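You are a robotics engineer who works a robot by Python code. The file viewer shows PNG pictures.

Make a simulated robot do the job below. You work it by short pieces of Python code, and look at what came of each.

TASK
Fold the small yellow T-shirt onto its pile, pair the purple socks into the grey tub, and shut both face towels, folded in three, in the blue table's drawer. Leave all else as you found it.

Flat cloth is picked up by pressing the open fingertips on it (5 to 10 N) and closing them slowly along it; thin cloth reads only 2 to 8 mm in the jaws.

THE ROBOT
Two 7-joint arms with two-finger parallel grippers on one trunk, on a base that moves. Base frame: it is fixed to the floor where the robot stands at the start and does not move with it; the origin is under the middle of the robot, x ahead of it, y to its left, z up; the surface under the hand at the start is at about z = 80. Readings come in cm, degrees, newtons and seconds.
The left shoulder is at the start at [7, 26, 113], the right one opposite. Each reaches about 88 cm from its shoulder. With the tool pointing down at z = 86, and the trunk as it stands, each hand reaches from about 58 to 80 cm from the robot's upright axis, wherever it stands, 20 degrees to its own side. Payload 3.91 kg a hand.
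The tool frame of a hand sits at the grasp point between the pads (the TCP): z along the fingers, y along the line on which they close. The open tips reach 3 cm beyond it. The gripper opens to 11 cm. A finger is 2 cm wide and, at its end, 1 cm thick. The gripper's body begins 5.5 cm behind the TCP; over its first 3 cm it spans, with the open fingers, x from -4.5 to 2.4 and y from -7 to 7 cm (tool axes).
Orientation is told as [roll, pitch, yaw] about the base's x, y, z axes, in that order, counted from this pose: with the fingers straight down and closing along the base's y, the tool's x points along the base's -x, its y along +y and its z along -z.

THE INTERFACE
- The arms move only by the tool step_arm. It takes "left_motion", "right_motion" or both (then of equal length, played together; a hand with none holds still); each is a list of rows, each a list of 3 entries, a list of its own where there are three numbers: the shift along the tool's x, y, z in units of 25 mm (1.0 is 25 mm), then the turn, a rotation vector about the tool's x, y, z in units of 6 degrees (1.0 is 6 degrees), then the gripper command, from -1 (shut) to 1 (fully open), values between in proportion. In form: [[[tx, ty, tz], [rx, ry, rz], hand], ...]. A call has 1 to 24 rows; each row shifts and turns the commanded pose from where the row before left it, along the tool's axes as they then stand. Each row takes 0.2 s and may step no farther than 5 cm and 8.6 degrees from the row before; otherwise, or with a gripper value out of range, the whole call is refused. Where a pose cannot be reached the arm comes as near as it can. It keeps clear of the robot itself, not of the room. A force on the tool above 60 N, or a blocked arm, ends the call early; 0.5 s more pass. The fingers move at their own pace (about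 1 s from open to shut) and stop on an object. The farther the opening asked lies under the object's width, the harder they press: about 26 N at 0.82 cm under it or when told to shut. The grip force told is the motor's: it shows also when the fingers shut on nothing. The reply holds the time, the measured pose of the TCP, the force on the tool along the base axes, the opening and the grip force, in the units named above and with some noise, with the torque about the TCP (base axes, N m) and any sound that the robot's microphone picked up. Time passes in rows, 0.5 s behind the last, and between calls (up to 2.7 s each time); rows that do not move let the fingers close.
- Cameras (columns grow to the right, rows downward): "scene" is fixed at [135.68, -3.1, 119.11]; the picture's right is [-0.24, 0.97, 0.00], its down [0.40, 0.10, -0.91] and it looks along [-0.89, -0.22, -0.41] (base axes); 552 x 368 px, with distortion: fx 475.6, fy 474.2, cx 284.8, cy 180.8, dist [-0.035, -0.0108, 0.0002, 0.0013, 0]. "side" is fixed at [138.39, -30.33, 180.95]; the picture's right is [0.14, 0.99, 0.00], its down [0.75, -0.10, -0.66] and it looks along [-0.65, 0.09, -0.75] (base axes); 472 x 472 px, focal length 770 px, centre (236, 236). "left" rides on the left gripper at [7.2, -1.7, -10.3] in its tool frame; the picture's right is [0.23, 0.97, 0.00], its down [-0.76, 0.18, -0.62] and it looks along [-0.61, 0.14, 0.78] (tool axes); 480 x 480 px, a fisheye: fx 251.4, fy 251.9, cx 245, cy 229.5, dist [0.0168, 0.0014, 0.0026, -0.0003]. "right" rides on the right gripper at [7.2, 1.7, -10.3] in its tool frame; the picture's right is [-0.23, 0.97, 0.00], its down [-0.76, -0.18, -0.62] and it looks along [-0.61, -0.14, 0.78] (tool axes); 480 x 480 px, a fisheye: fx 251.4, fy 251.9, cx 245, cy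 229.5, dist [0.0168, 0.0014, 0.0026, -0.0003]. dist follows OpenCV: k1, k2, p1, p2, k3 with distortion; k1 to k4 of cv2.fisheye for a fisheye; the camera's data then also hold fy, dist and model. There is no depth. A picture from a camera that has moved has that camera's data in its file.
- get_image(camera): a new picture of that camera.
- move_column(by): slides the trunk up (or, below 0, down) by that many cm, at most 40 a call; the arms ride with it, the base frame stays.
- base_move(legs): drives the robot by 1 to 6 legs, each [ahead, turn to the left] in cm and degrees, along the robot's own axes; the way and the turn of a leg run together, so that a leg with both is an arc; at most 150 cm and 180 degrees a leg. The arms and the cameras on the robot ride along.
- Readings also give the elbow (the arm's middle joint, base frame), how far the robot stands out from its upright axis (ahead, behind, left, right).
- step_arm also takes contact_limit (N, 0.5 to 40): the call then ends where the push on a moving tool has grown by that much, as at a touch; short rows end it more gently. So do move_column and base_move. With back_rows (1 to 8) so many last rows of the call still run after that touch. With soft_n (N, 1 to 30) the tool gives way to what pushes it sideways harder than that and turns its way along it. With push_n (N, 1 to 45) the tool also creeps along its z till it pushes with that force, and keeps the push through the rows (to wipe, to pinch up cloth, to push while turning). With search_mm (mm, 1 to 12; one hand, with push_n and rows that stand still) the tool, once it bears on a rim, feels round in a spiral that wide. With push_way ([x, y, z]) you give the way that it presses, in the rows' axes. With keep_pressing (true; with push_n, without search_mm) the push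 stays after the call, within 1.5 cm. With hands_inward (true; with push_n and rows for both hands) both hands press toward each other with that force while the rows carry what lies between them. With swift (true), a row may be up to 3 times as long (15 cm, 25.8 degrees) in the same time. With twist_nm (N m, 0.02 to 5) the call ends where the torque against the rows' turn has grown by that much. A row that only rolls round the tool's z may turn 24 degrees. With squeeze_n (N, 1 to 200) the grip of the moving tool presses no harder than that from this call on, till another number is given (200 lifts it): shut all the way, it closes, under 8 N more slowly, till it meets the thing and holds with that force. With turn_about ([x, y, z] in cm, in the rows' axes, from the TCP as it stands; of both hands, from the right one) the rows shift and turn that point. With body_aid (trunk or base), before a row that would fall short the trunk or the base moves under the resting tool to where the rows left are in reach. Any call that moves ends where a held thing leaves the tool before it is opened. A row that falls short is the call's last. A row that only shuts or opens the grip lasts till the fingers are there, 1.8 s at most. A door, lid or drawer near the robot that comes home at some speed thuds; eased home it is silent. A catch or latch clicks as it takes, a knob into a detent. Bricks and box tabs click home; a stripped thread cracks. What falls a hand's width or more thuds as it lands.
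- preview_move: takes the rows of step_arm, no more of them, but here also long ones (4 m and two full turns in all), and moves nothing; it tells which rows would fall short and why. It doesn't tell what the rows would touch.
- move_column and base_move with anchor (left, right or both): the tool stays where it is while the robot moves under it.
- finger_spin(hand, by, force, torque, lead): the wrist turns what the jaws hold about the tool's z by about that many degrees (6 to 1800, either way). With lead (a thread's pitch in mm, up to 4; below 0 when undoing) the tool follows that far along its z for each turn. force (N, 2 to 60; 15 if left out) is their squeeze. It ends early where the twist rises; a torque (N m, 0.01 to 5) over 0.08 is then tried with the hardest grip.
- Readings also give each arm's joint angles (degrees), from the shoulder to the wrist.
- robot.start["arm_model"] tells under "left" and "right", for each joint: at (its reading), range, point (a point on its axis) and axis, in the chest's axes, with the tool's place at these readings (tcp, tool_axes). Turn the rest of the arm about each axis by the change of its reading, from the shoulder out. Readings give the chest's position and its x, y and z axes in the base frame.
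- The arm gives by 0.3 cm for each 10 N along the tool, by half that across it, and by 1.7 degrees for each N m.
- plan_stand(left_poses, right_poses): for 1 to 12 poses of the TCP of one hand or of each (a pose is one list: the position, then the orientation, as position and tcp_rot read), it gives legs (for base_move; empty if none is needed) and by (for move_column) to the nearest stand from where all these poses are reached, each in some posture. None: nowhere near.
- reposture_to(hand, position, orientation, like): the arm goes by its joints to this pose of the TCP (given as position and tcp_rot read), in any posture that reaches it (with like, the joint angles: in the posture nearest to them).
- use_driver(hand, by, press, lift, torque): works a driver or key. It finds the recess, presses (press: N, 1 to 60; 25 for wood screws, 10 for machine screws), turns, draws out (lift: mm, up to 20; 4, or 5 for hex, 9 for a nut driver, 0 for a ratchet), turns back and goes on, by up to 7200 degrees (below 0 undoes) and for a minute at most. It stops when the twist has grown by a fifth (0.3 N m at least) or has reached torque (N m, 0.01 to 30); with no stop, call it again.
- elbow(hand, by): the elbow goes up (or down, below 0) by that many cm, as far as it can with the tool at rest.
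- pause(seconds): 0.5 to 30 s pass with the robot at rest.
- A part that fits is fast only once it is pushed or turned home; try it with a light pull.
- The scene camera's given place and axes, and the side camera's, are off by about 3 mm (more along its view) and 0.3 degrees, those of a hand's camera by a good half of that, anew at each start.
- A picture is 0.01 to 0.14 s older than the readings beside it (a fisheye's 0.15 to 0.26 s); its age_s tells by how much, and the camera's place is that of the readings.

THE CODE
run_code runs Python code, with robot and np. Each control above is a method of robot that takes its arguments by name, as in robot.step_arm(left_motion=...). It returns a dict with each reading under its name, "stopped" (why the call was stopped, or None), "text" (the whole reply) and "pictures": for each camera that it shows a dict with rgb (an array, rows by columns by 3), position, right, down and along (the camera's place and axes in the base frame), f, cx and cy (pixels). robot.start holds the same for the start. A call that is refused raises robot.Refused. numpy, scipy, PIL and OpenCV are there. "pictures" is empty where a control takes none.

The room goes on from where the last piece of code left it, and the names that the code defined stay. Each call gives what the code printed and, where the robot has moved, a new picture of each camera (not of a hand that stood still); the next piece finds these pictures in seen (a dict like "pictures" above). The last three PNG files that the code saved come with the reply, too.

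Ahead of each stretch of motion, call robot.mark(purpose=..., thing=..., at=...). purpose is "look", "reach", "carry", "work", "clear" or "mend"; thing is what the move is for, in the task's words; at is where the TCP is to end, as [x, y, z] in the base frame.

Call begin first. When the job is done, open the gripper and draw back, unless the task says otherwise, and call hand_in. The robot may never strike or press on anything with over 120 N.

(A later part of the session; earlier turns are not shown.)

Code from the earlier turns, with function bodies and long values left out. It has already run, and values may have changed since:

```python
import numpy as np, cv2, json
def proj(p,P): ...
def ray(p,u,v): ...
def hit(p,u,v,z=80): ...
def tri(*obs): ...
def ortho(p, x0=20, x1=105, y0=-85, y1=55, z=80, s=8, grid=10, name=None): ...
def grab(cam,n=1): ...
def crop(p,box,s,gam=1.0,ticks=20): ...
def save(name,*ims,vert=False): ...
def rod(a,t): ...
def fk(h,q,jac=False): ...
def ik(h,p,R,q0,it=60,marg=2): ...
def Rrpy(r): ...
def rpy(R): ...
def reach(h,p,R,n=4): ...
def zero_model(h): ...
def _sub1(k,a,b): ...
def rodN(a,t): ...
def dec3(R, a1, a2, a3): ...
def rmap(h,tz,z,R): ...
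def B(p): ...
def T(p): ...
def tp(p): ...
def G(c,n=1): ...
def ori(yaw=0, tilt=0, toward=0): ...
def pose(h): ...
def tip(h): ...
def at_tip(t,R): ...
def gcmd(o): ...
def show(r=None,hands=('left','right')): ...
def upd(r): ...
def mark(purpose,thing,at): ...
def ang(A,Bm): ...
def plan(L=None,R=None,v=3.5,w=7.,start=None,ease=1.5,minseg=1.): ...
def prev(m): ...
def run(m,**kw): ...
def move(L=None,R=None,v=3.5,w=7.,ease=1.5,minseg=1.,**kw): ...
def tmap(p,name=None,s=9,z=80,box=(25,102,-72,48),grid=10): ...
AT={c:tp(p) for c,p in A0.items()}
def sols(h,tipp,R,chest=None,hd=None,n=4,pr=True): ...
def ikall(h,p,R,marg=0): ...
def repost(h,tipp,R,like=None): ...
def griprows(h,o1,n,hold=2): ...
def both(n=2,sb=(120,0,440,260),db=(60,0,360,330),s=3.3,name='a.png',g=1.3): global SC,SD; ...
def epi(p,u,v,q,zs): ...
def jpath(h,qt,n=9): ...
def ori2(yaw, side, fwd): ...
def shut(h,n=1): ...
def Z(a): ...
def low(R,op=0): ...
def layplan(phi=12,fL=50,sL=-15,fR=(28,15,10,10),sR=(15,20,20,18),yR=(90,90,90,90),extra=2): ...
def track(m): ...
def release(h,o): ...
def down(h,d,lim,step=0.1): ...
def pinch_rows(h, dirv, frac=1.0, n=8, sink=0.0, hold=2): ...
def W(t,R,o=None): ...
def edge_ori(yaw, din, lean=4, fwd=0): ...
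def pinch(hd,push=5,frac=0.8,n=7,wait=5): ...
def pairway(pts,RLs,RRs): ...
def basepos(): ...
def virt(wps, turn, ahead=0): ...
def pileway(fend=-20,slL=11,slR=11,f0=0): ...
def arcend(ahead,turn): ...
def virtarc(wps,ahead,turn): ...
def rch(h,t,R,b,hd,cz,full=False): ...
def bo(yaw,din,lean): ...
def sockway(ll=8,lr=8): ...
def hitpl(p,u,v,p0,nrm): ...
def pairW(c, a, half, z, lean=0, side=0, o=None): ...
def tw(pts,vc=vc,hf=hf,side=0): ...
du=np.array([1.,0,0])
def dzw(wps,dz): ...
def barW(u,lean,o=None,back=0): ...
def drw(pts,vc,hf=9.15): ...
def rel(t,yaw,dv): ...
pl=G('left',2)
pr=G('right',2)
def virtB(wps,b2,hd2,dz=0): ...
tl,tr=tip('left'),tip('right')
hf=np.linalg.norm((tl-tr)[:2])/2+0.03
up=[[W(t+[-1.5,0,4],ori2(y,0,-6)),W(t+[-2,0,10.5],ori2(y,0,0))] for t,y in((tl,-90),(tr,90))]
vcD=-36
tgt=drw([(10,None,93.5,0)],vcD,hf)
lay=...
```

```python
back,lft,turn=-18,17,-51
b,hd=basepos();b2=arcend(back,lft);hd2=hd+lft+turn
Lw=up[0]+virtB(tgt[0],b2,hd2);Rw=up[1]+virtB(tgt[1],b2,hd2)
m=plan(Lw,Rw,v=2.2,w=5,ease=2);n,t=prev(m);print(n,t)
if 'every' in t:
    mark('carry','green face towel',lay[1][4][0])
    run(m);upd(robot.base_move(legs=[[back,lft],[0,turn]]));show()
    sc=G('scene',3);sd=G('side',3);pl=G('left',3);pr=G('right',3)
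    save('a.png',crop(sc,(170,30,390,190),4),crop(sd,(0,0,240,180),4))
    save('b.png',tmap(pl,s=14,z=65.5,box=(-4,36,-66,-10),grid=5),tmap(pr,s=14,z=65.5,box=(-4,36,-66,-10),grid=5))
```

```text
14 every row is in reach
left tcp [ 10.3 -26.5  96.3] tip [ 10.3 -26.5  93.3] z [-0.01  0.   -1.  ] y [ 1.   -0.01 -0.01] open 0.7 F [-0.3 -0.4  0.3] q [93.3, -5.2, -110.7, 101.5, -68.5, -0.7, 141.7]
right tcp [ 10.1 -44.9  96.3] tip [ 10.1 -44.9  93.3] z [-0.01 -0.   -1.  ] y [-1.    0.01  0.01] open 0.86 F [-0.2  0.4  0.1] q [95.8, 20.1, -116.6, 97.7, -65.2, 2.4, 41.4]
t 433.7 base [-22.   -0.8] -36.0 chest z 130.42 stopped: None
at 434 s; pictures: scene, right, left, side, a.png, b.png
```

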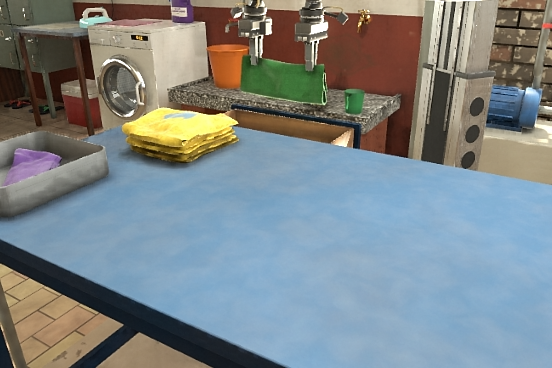

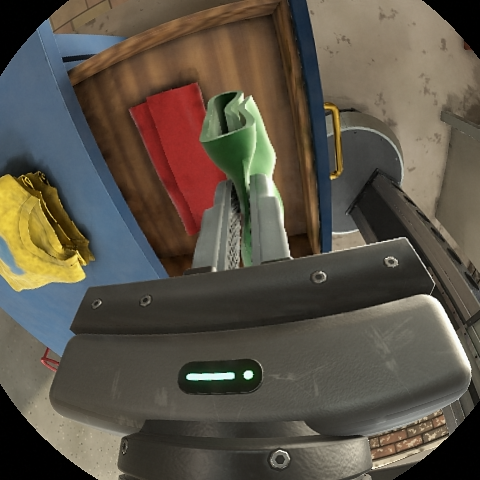

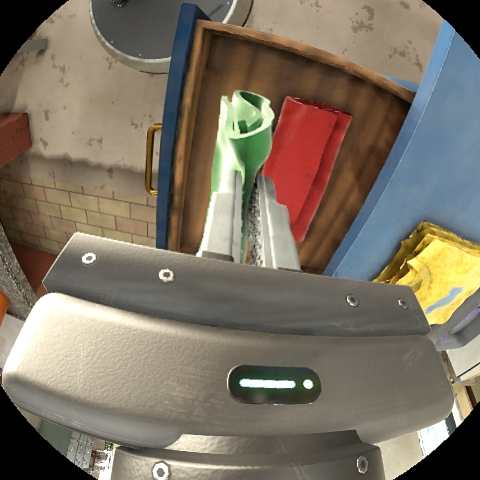

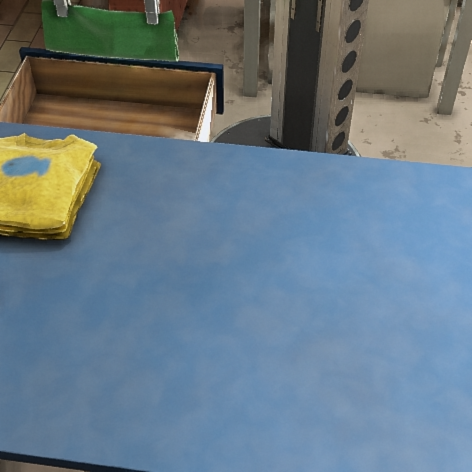

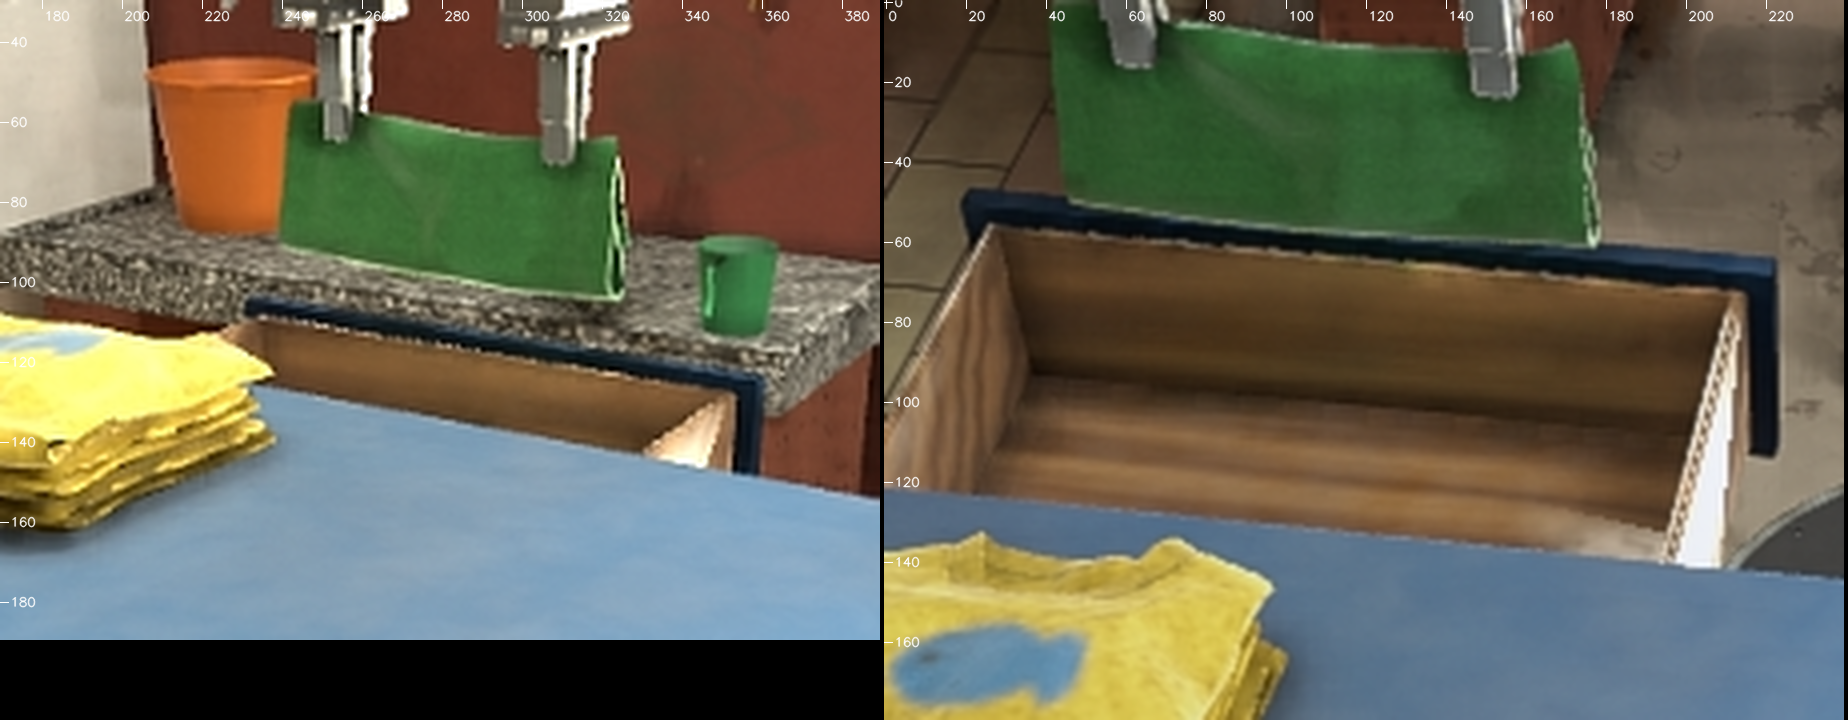

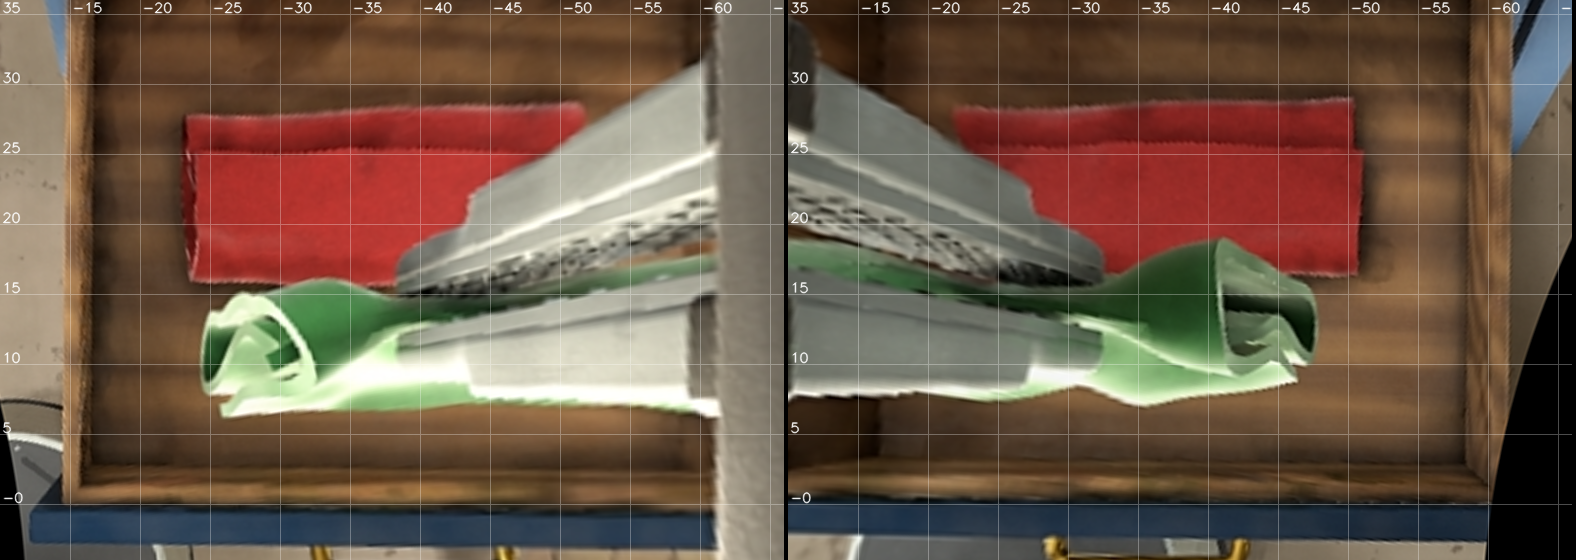

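```python
a=tri((sc,324,104),(sd,177,61));b=tri((sc,240,91),(sd,45.5,50));print(a,b)
hl=93.3-(a[0][2]+b[0][2])/2;print(hl);z1=65.4+hl
vcD=-36.4
lay=drw([(7.6,None,81,-2),(5.6,None,z1+1.2,-5),(6.2,None,z1-0.7,-8),(9.4,None,70.3,-11),(12.0,None,67.7,-13)],vcD,hf)
post=drw([(14.8,None,69,-8),(14,None,76,-3)],vcD,hf)
print(prev(plan(lay[0]+post[0],lay[1]+post[1],v=2.5)))
m=plan(*lay,v=1.8,w=5,ease=2);n,t=prev(m);print(n,t)
if 'every' in t and 8<hl<11:
    run(m);show()
    pl=G('left',3);pr=G('right',3)
    save('b.png',tmap(pl,s=16,z=66.5,box=(-2,36,-62,-12),grid=5),tmap(pr,s=16,z=66.5,box=(-2,36,-62,-12),grid=5))
```

```text
(array([  9.86, -22.3 ,  83.26]), array([0.29, 0.29])) (array([ 10.83, -50.49,  84.01]), array([0.18, 0.18]))
9.664999999999992
(18, 'right hand would fall short: row 13 (row 13: joint 3 at its end (1 is at the shoulder); short by 0.4 cm and 0.0 degrees; another posture of the arm reaches the last pose; with body_aid the robot looks for a place from which the rows are in reach)')
18 right hand would fall short: row 18 (row 18: joint 3 at its end (1 is at the shoulder); short by 0.5 cm and 0.0 degrees; another posture of the arm reaches the last pose; with body_aid the robot looks for a place from which the rows are in reach)
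at 436 s; pictures: scene, side
```

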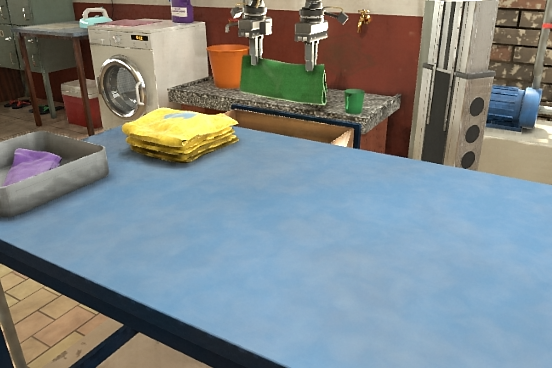

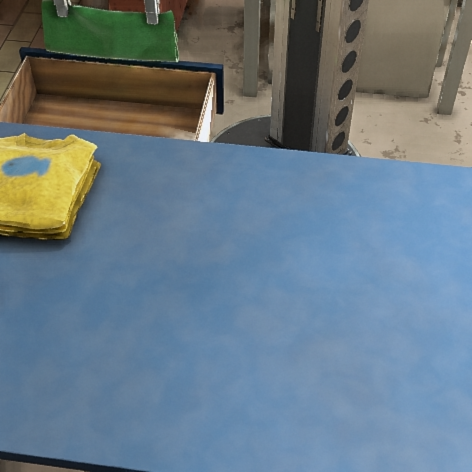

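```python
def drs(pts,vc,sl):
    return [W([u,vc+hf,z],ori2(-90,-s*.5,l)) for (u,z,l),s in zip(pts,sl)],[W([u,vc-hf,z],ori2(90,-s,l)) for (u,z,l),s in zip(pts,sl)]
vcD=-36.0
lay=drs([(7.6,81,-2),(5.6,z1+1.2,-5),(6.2,z1-0.7,-8),(9.4,70.3,-11),(12.0,67.8,-13)],vcD,[2,3,4,5,6])
post=drs([(13.2,68,-11),(15,69,-8),(14,76,-3)],vcD,[6,6,3])
n,t=prev(plan(lay[0]+post[0],lay[1]+post[1],v=2.2));print(n,t)
m=plan(*lay,v=1.8,w=5,ease=2);n,t2=prev(m);print(n,t2)
if 'every' in t and 'every' in t2:
    run(m);show()
    pl=G('left',3);pr=G('right',3)
    save('b.png',tmap(pl,s=16,z=66.5,box=(-2,36,-62,-12),grid=5),tmap(pr,s=16,z=66.5,box=(-2,36,-62,-12),grid=5))
```

```text
20 every row is in reach
18 every row is in reach
left tcp [ 12.6 -26.8  70.7] tip [ 12.  -26.9  67.8] z [-0.22 -0.05 -0.97] y [ 0.98 -0.   -0.22] open 0.68 F [-0.3 -0.3  0. ] q [62.8, -4.8, -123.2, 58.9, -44.5, 2.7, 104.6]
right tcp [ 12.6 -44.8  70.7] tip [ 11.9 -45.1  67.8] z [-0.22 -0.1  -0.97] y [-0.98  0.    0.22] open 0.86 F [-0.4  0.3  0.3] q [60.1, -13.2, -145.6, 19.6, -56.5, 25.7, 16.8]
t 440.5 base [-22.   -0.8] -36.0 chest z 130.46 stopped: None
  > left joints allow a turn about the tool's z of: [290.0, -140.0]
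  > right joints allow a turn about the tool's z of: [160.0, -180.0]
at 441 s; pictures: scene, right, left, side, b.png
```

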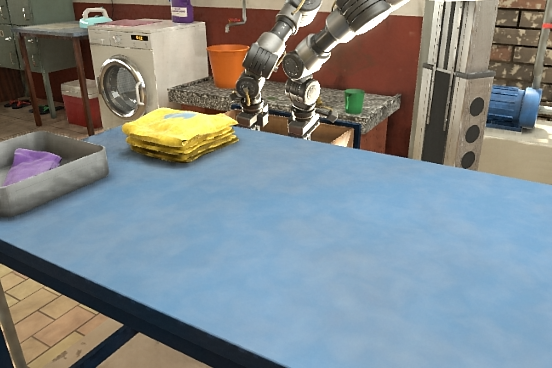

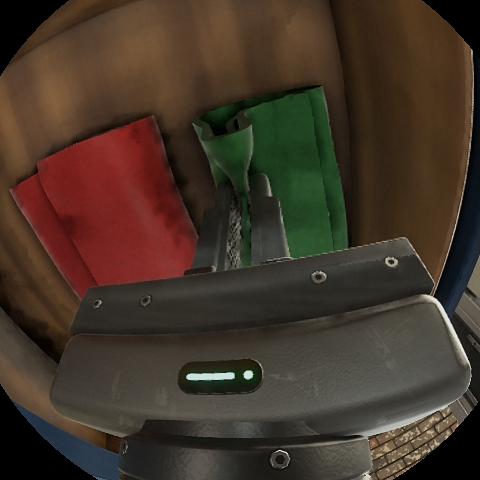

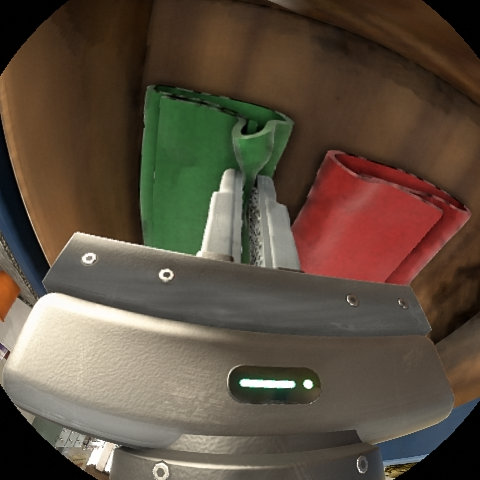

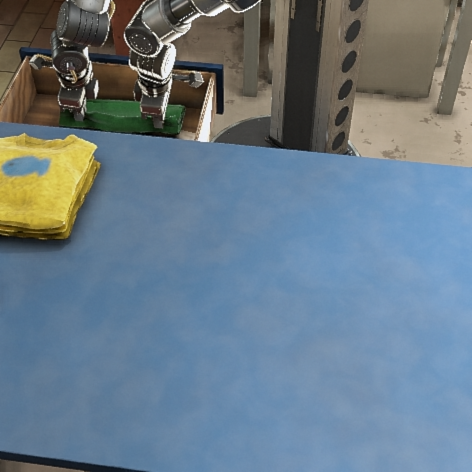

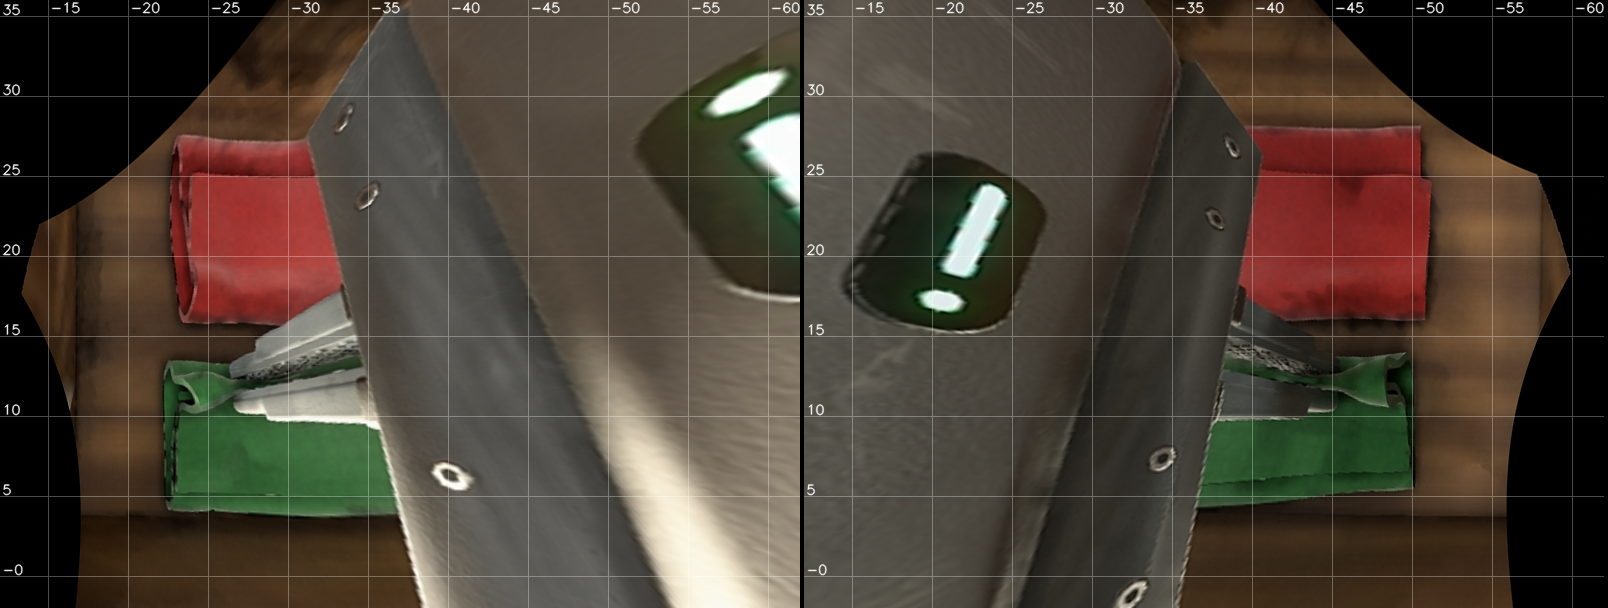

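```python
pts=[(12.2,68.0,-12),(12.6,68.4,-11),(13.2,68.9,-9),(15,69.8,-6),(14,77,-2),(10,88,0)];ops=[1.3,2.4,3.3,3.4,3.5,3.6]
Lw,Rw=drs(pts,vcD,[6,6,6,6,3,0])
Lw=[(w[0],w[1],o) for w,o in zip(Lw,ops)];Rw=[(w[0],w[1],o) for w,o in zip(Rw,ops)]
Lw[-1]=W([12,-22,90],ori2(-90,0,0),3.6)
m=plan(Lw,Rw,v=2.6,minseg=1.3);n,t=prev(m);print(n,t)
if 'every' in t:
    mark('clear','green face towel',Rw[-1][0])
    run(m);show()
    pl=G('left',3);pr=G('right',3);sd=G('side',3)
    save('b.png',tmap(pl,s=16,z=66.5,box=(-2,36,-62,-12),grid=5),tmap(pr,s=16,z=66.5,box=(-2,36,-62,-12),grid=5))
    save('a.png',crop(pl,(100,0,420,260),2.6,gam=.8),crop(pr,(80,0,400,260),2.6,gam=.8))
```

```text
15 every row is in reach
left tcp [ 12.1 -22.   93. ] tip [ 12.1 -22.   90.1] z [ 0.  0. -1.] y [1. 0. 0.] open 3.59 F [-0.1 -0.4 -0.2] q [88.1, 1.4, -111.4, 107.6, -70.1, -8.2, 141.4]
right tcp [ 10.2 -45.2  91. ] tip [ 10.1 -45.3  88. ] z [-0.01 -0.01 -1.  ] y [-1.   -0.01  0.01] open 3.64 F [-0.1  0.2  0. ] q [84.8, 20.8, -108.8, 90.9, -69.9, -5.2, 33.6]
t 444.0 base [-22.   -0.8] -36.0 chest z 130.44 stopped: None
  > left joints allow a turn about the tool's z of: [320.0, -30.0]
  > right joints allow a turn about the tool's z of: [140.0, -220.0]
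at 444 s; pictures: scene, right, left, side, b.png, a.png
```

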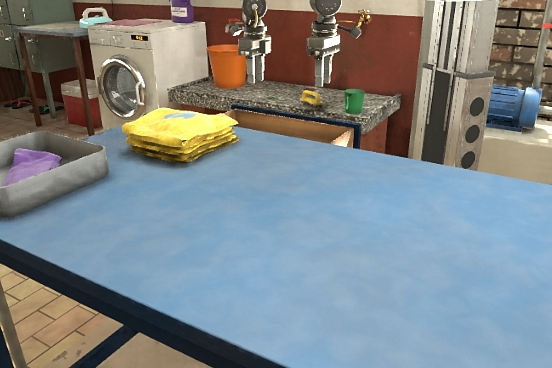

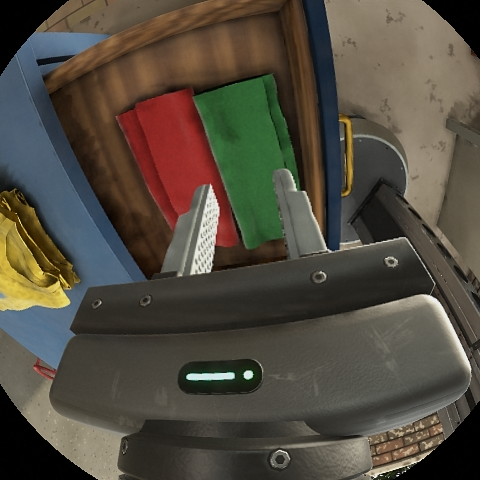

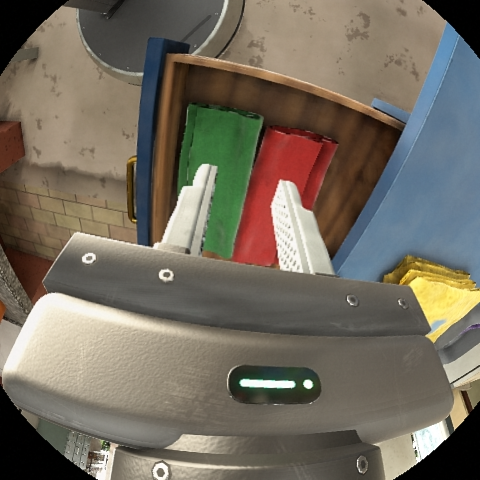

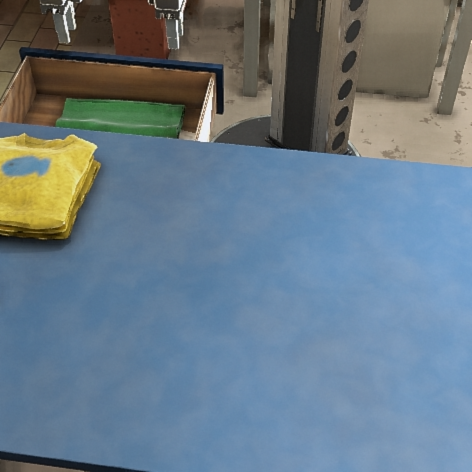

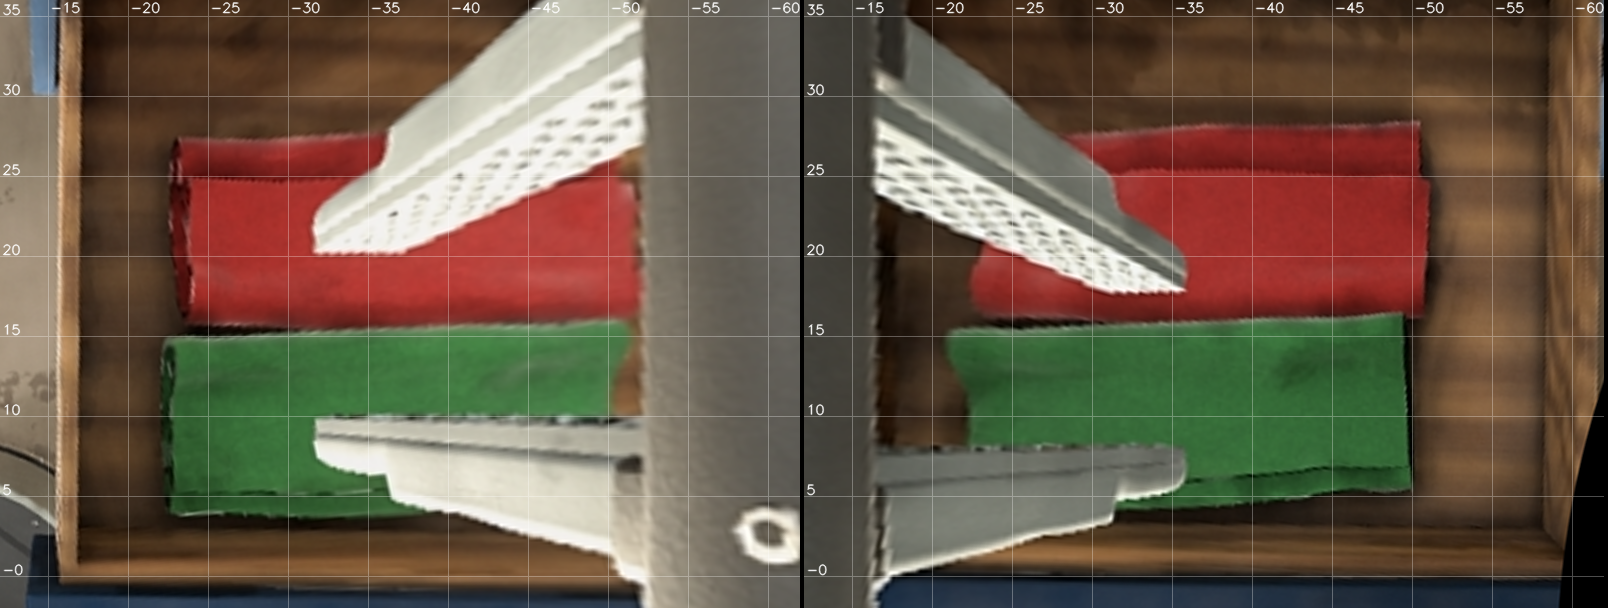

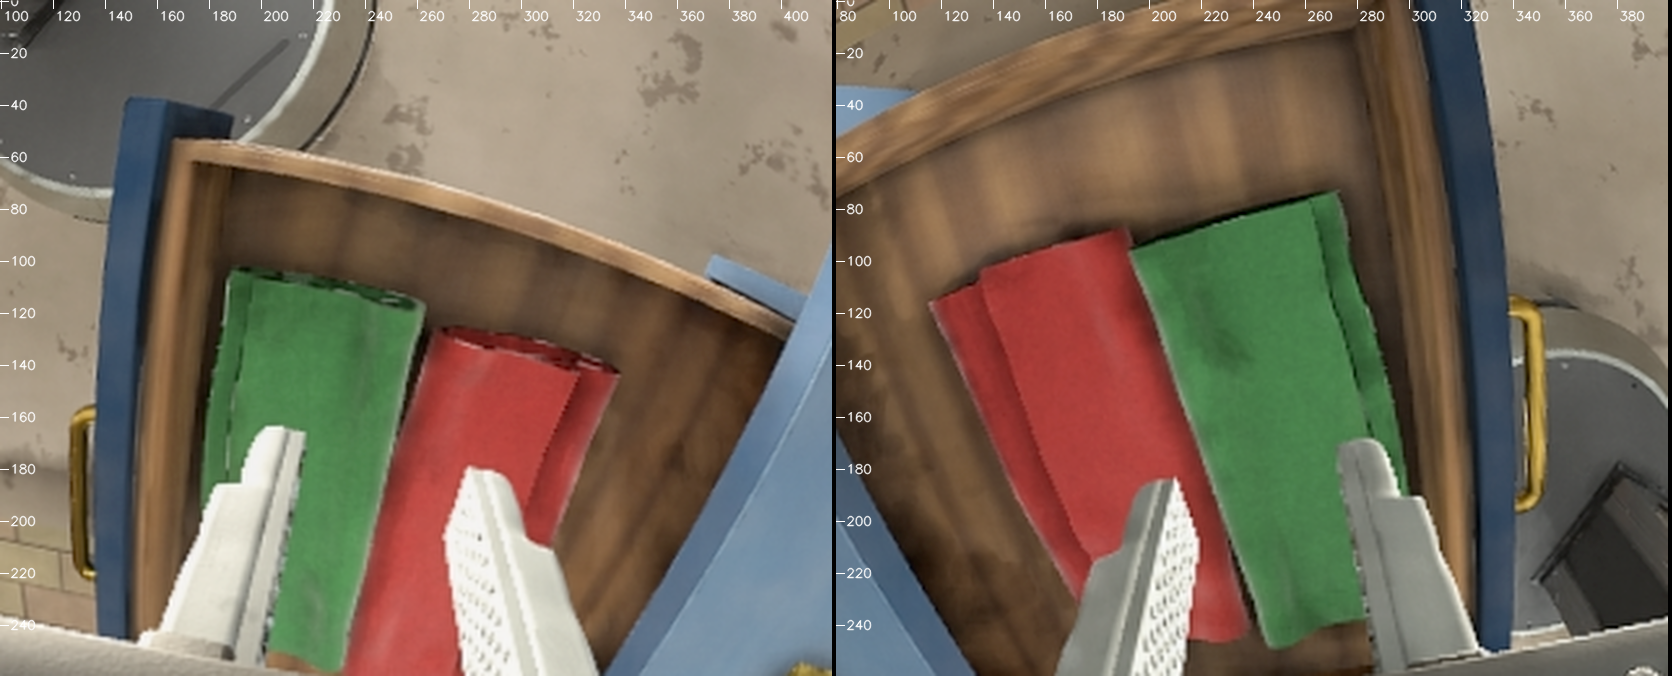

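```python
print([hit(pr,*uv,69.7).round(1) for uv in((347,125),(349,155),(348,185))],[hit(pl,*uv,69.7).round(1) for uv in((126,170),(126,205))])
ub=hit(pr,349,155,69.7)[0]
bar=np.array([26.2,-37.8,69.7])
Rw=[W([0,-41,85],ori2(90,0,8),3.6),barW(ub,26,3.6,back=8),barW(ub,26,3.6)]
Lw=[W([16,-14,94],ori2(-90,0,3),3.6),W([22,-5,98],ori2(-95,0,6),4),W([25,0,100],ori2(-100,0,8),4)]
push=[barW(6,34),barW(16,42),barW(26.6,50),barW(26.2,50,back=8),W([15,-37,84],ori2(90,0,30))]
print(prev(plan(Lw,Rw,v=3)));print(prev(plan(Lw+[Lw[-1]]*5,Rw+push,v=4.5)))
```

```text
[array([ -3. , -42.1,  69.7]), array([ -3.1, -37.7,  69.7]), array([ -2.9, -32.9,  69.7])] [array([ -4.2, -33.6,  69.7]), array([ -4.4, -40.2,  69.7])]
(13, 'every row is in reach')
(23, 'every row is in reach')
at 444 s; pictures: scene, side
```

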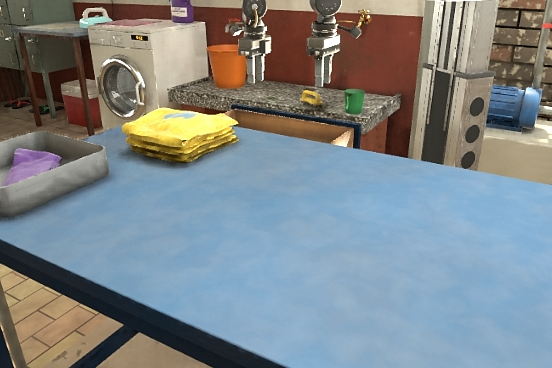

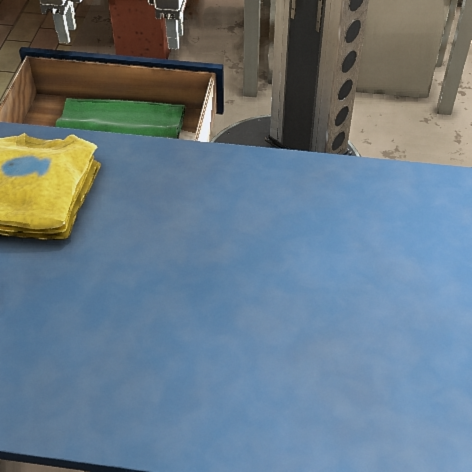

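```python
ub=-3.7
Rw=[W([0,-41,85.5],ori2(90,0,8),3.6),barW(ub,27,3.6,back=8),barW(ub,28,3.6)]
m=plan(Lw,Rw,v=2.6,ease=2.5);n,t=prev(m);print(n,t)
if 'every' in t:
    mark('reach','drawer',Rw[-1][0])
    run(m);show()
    pr=G('right',2);save('a.png',crop(pr,(100,40,400,300),3,gam=.7))
```

```text
16 every row is in reach
left tcp [ 24.6  -0.  102.9] tip [25.  -0.  99.9] z [ 0.13  0.   -0.99] y [ 0.98 -0.17  0.13] open 3.9 F [-0.  -0.6  0. ] q [107.8, 37.7, -119.7, 142.9, -73.2, -10.9, 127.4]
right tcp [ -4.4 -37.7  71.2] tip [ -3.  -37.7  68.5] z [ 0.47  0.   -0.88] y [-0.88  0.   -0.47] open 3.64 F [-0.3  0.1  0.5] q [41.3, 42.2, -110.1, 103.8, 0.1, -43.3, -17.2]
t 447.8 base [-22.   -0.8] -36.0 chest z 130.33 stopped: None
  > left joints allow a turn about the tool's z of: [300.0, -40.0]
  > right joints allow a turn about the tool's z of: [270.0, -170.0]
at 448 s; pictures: scene, right, left, side, a.png
```

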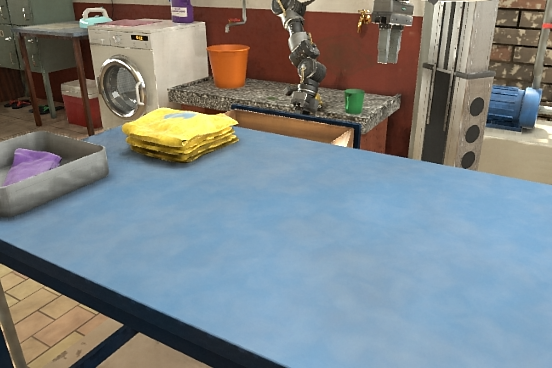

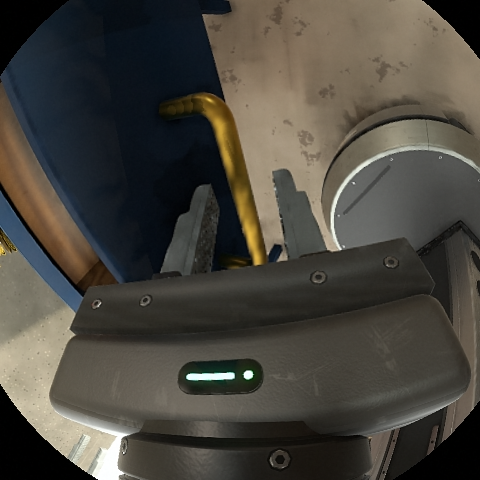

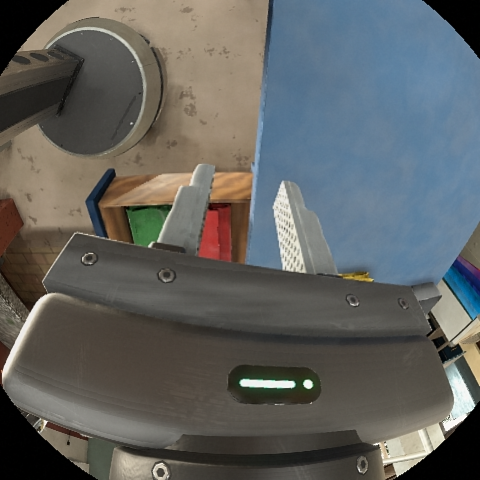

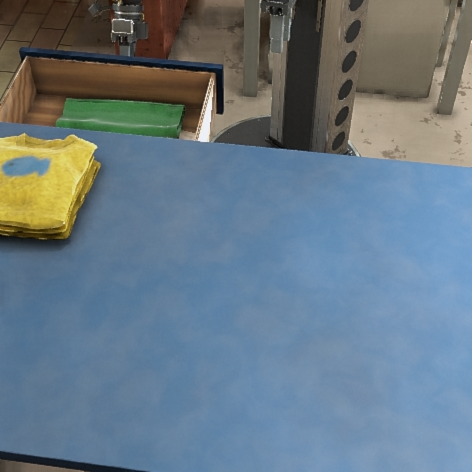

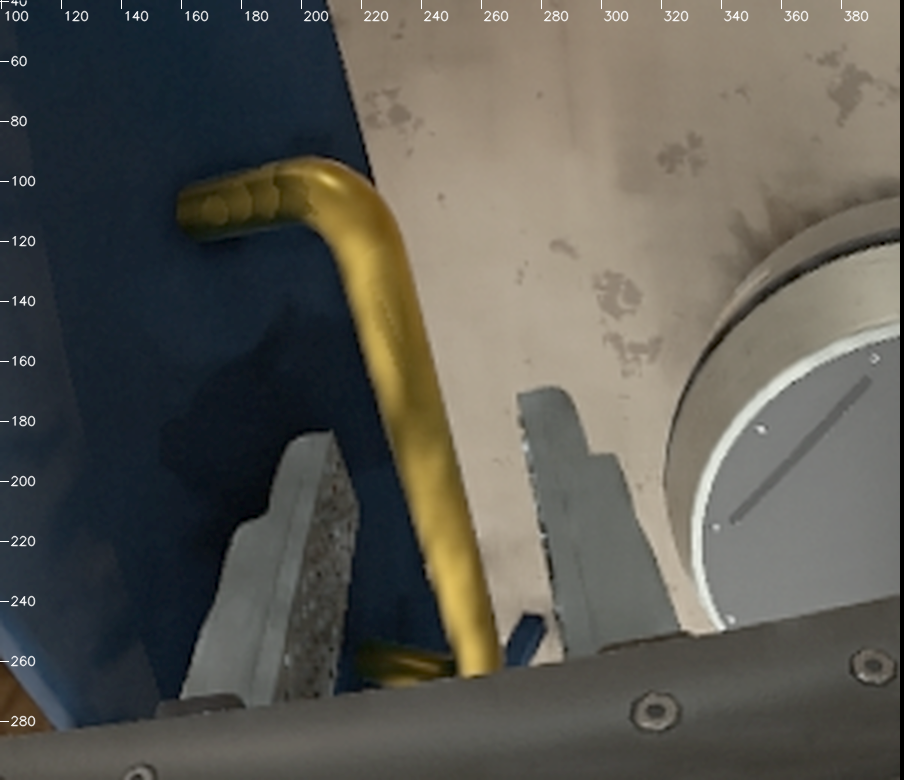

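```python
shut('right')
mark('work','drawer',barW(26.2,50)[0])
m=plan(None,[barW(6,35),barW(16,43),barW(23.5,49)],v=1.4,ease=2);print(prev(m))
r=run(m,soft_n=6);show(hands=['right'])
if not r['stopped']:
    Rm=pose('right')[1];row=[(Rm.T@np.array([0.3,0,0])/2.5).tolist(),[0,0,0],-1.0]
    r=run({'right_motion':[row]*15},contact_limit=11,soft_n=6);show(hands=['right'])
pr=G('right',2);pl=G('left',2);sd=G('side',2)
save('a.png',crop(pr,(0,0,400,300),2.2,gam=.7),crop(pl,(100,100,400,300),2.6,gam=.8))
```

```text
(21, 'every row is in reach')
right tcp [ 21.4 -37.9  70.6] tip [ 23.7 -37.9  68.6] z [ 0.75  0.   -0.67] y [-0.67 -0.   -0.75] open 1.17 F [-14.2  -2.    2.1] q [43.3, 15.3, -100.0, 62.0, 5.8, -20.7, -20.0]
t 453.1 base [-22.   -0.8] -36.0 chest z 130.32 stopped: None
  > right joints allow a turn about the tool's z of: [220.0, -190.0]
STOPPED stopped in row 15 (right hand): the force on the tool changed by as much as was asked; the commanded pose now lies on the row's line, as far along as the tool got
right tcp [ 25.1 -38.   70.5] tip [ 27.4 -38.   68.5] z [ 0.74  0.   -0.67] y [-0.67 -0.   -0.74] open 1.17 F [ 0.1 -0.8  0. ] q [44.5, 9.6, -98.1, 52.0, 2.2, -16.5, -18.9]
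t 456.7 base [-21.9  -0.8] -35.9 chest z 130.34 stopped: stopped in row 15 (right hand): the force on the tool changed by as much as was asked; the commanded pose now lies on the row's line, as far along as the tool got
  > right joints allow a turn about the tool's z of: [190.0, -200.0]
  > heard: thud
  > stopped in row 15 (right hand): the force on the tool changed by as much as was asked; the commanded pose now lies on the row's line, as far along as the tool got
at 457 s; pictures: scene, right, side, a.png
```

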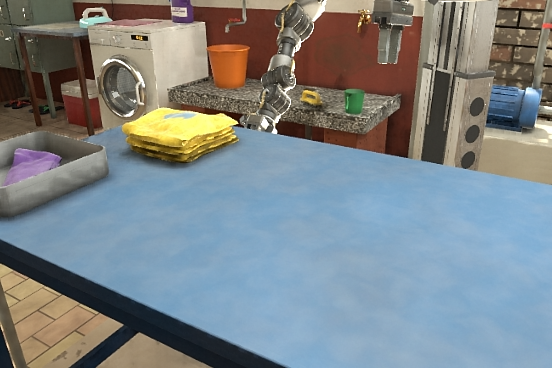

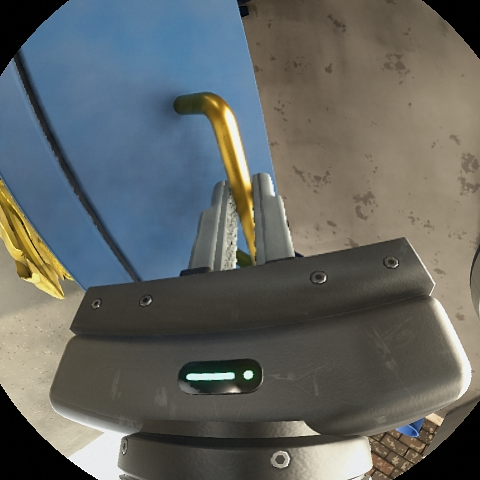

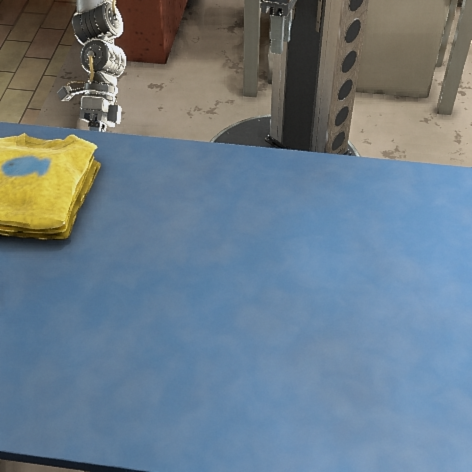

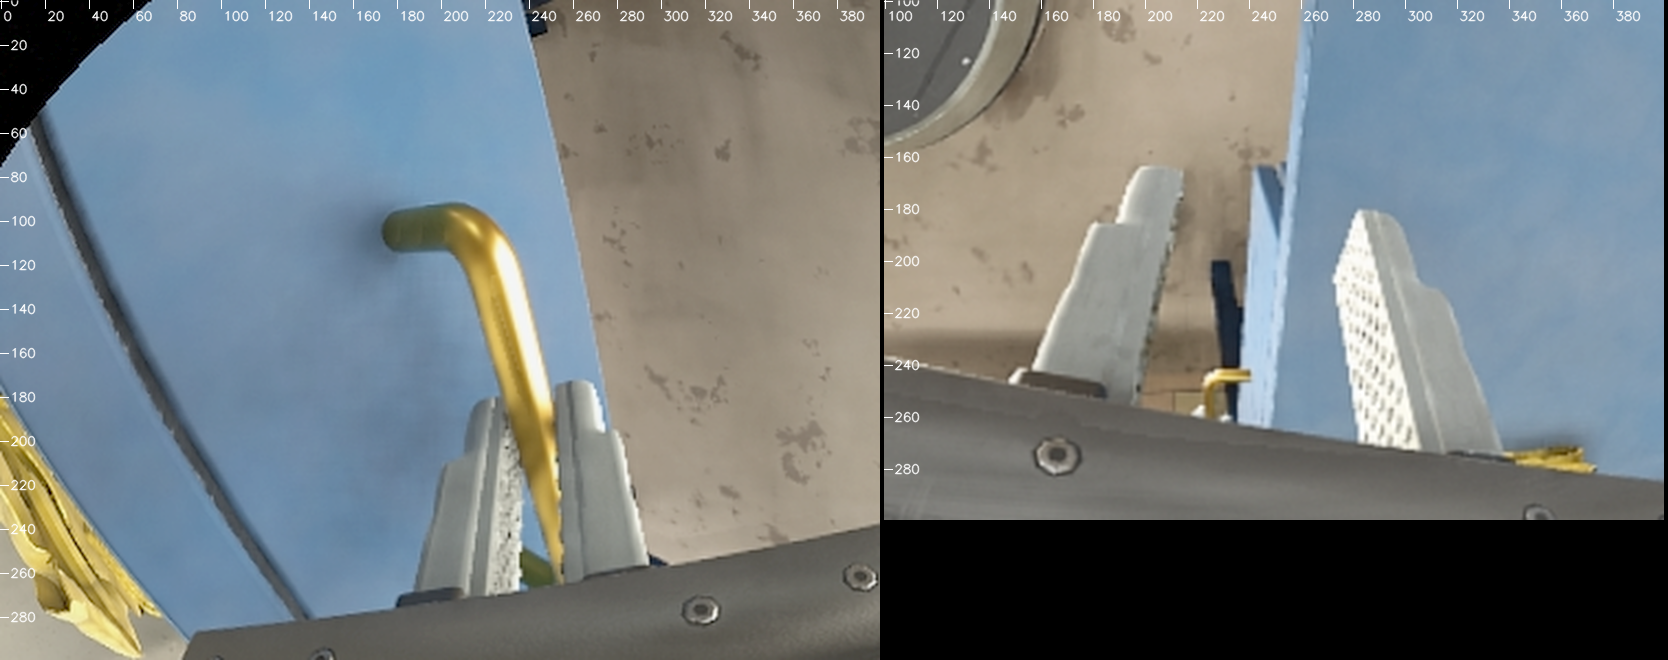

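```python
t0=tip('right');R0=pose('right')[1]
mark('clear','drawer',[12,-37,88])
m=plan(None,[W(t0-R0[:,2]*0.1,R0,2.2),W(t0-R0[:,2]*0.3,R0,3.4),W(t0-R0[:,2]*4,R0,3.6),W([20.3,-37.7,74.9],ori2(90,0,48),5),W([15,-37,86],ori2(90,0,28),8)],v=2.5,minseg=1.5)
n,t=prev(m);print(n,t)
if 'every' in t:run(m)
show()
pr=G('right',3);pl=G('left',3);sd=G('side',4);sc=G('scene',4)
save('a.png',crop(pr,(0,0,480,300),2,gam=.75),crop(pl,(100,100,400,300),2.6,gam=.8))
save('b.png',crop(AT['scene'],(0,60,300,240),3),crop(sc,(0,60,300,240),3))
save('c.png',crop(AT['side'],(0,110,130,260),5),crop(sd,(0,110,130,260),5))
```

```text
14 every row is in reach
left tcp [ 24.6  -0.  102.9] tip [25.  -0.  99.9] z [ 0.13  0.   -0.99] y [ 0.98 -0.17  0.13] open 3.9 F [-0.  -0.3 -0.1] q [107.8, 37.6, -119.7, 142.9, -73.3, -10.8, 127.5]
right tcp [ 13.7 -37.   88.6] tip [ 15.1 -36.9  85.9] z [ 0.47  0.   -0.88] y [-0.88  0.   -0.47] open 8.06 F [-0.4 -0.   0.1] q [61.1, 26.6, -85.8, 105.9, -59.4, -42.9, 24.9]
t 460.6 base [-22.   -0.8] -36.0 chest z 130.29 stopped: None
  > right joints allow a turn about the tool's z of: [160.0, -220.0]
at 461 s; pictures: scene, right, side, a.png, b.png, c.png
```

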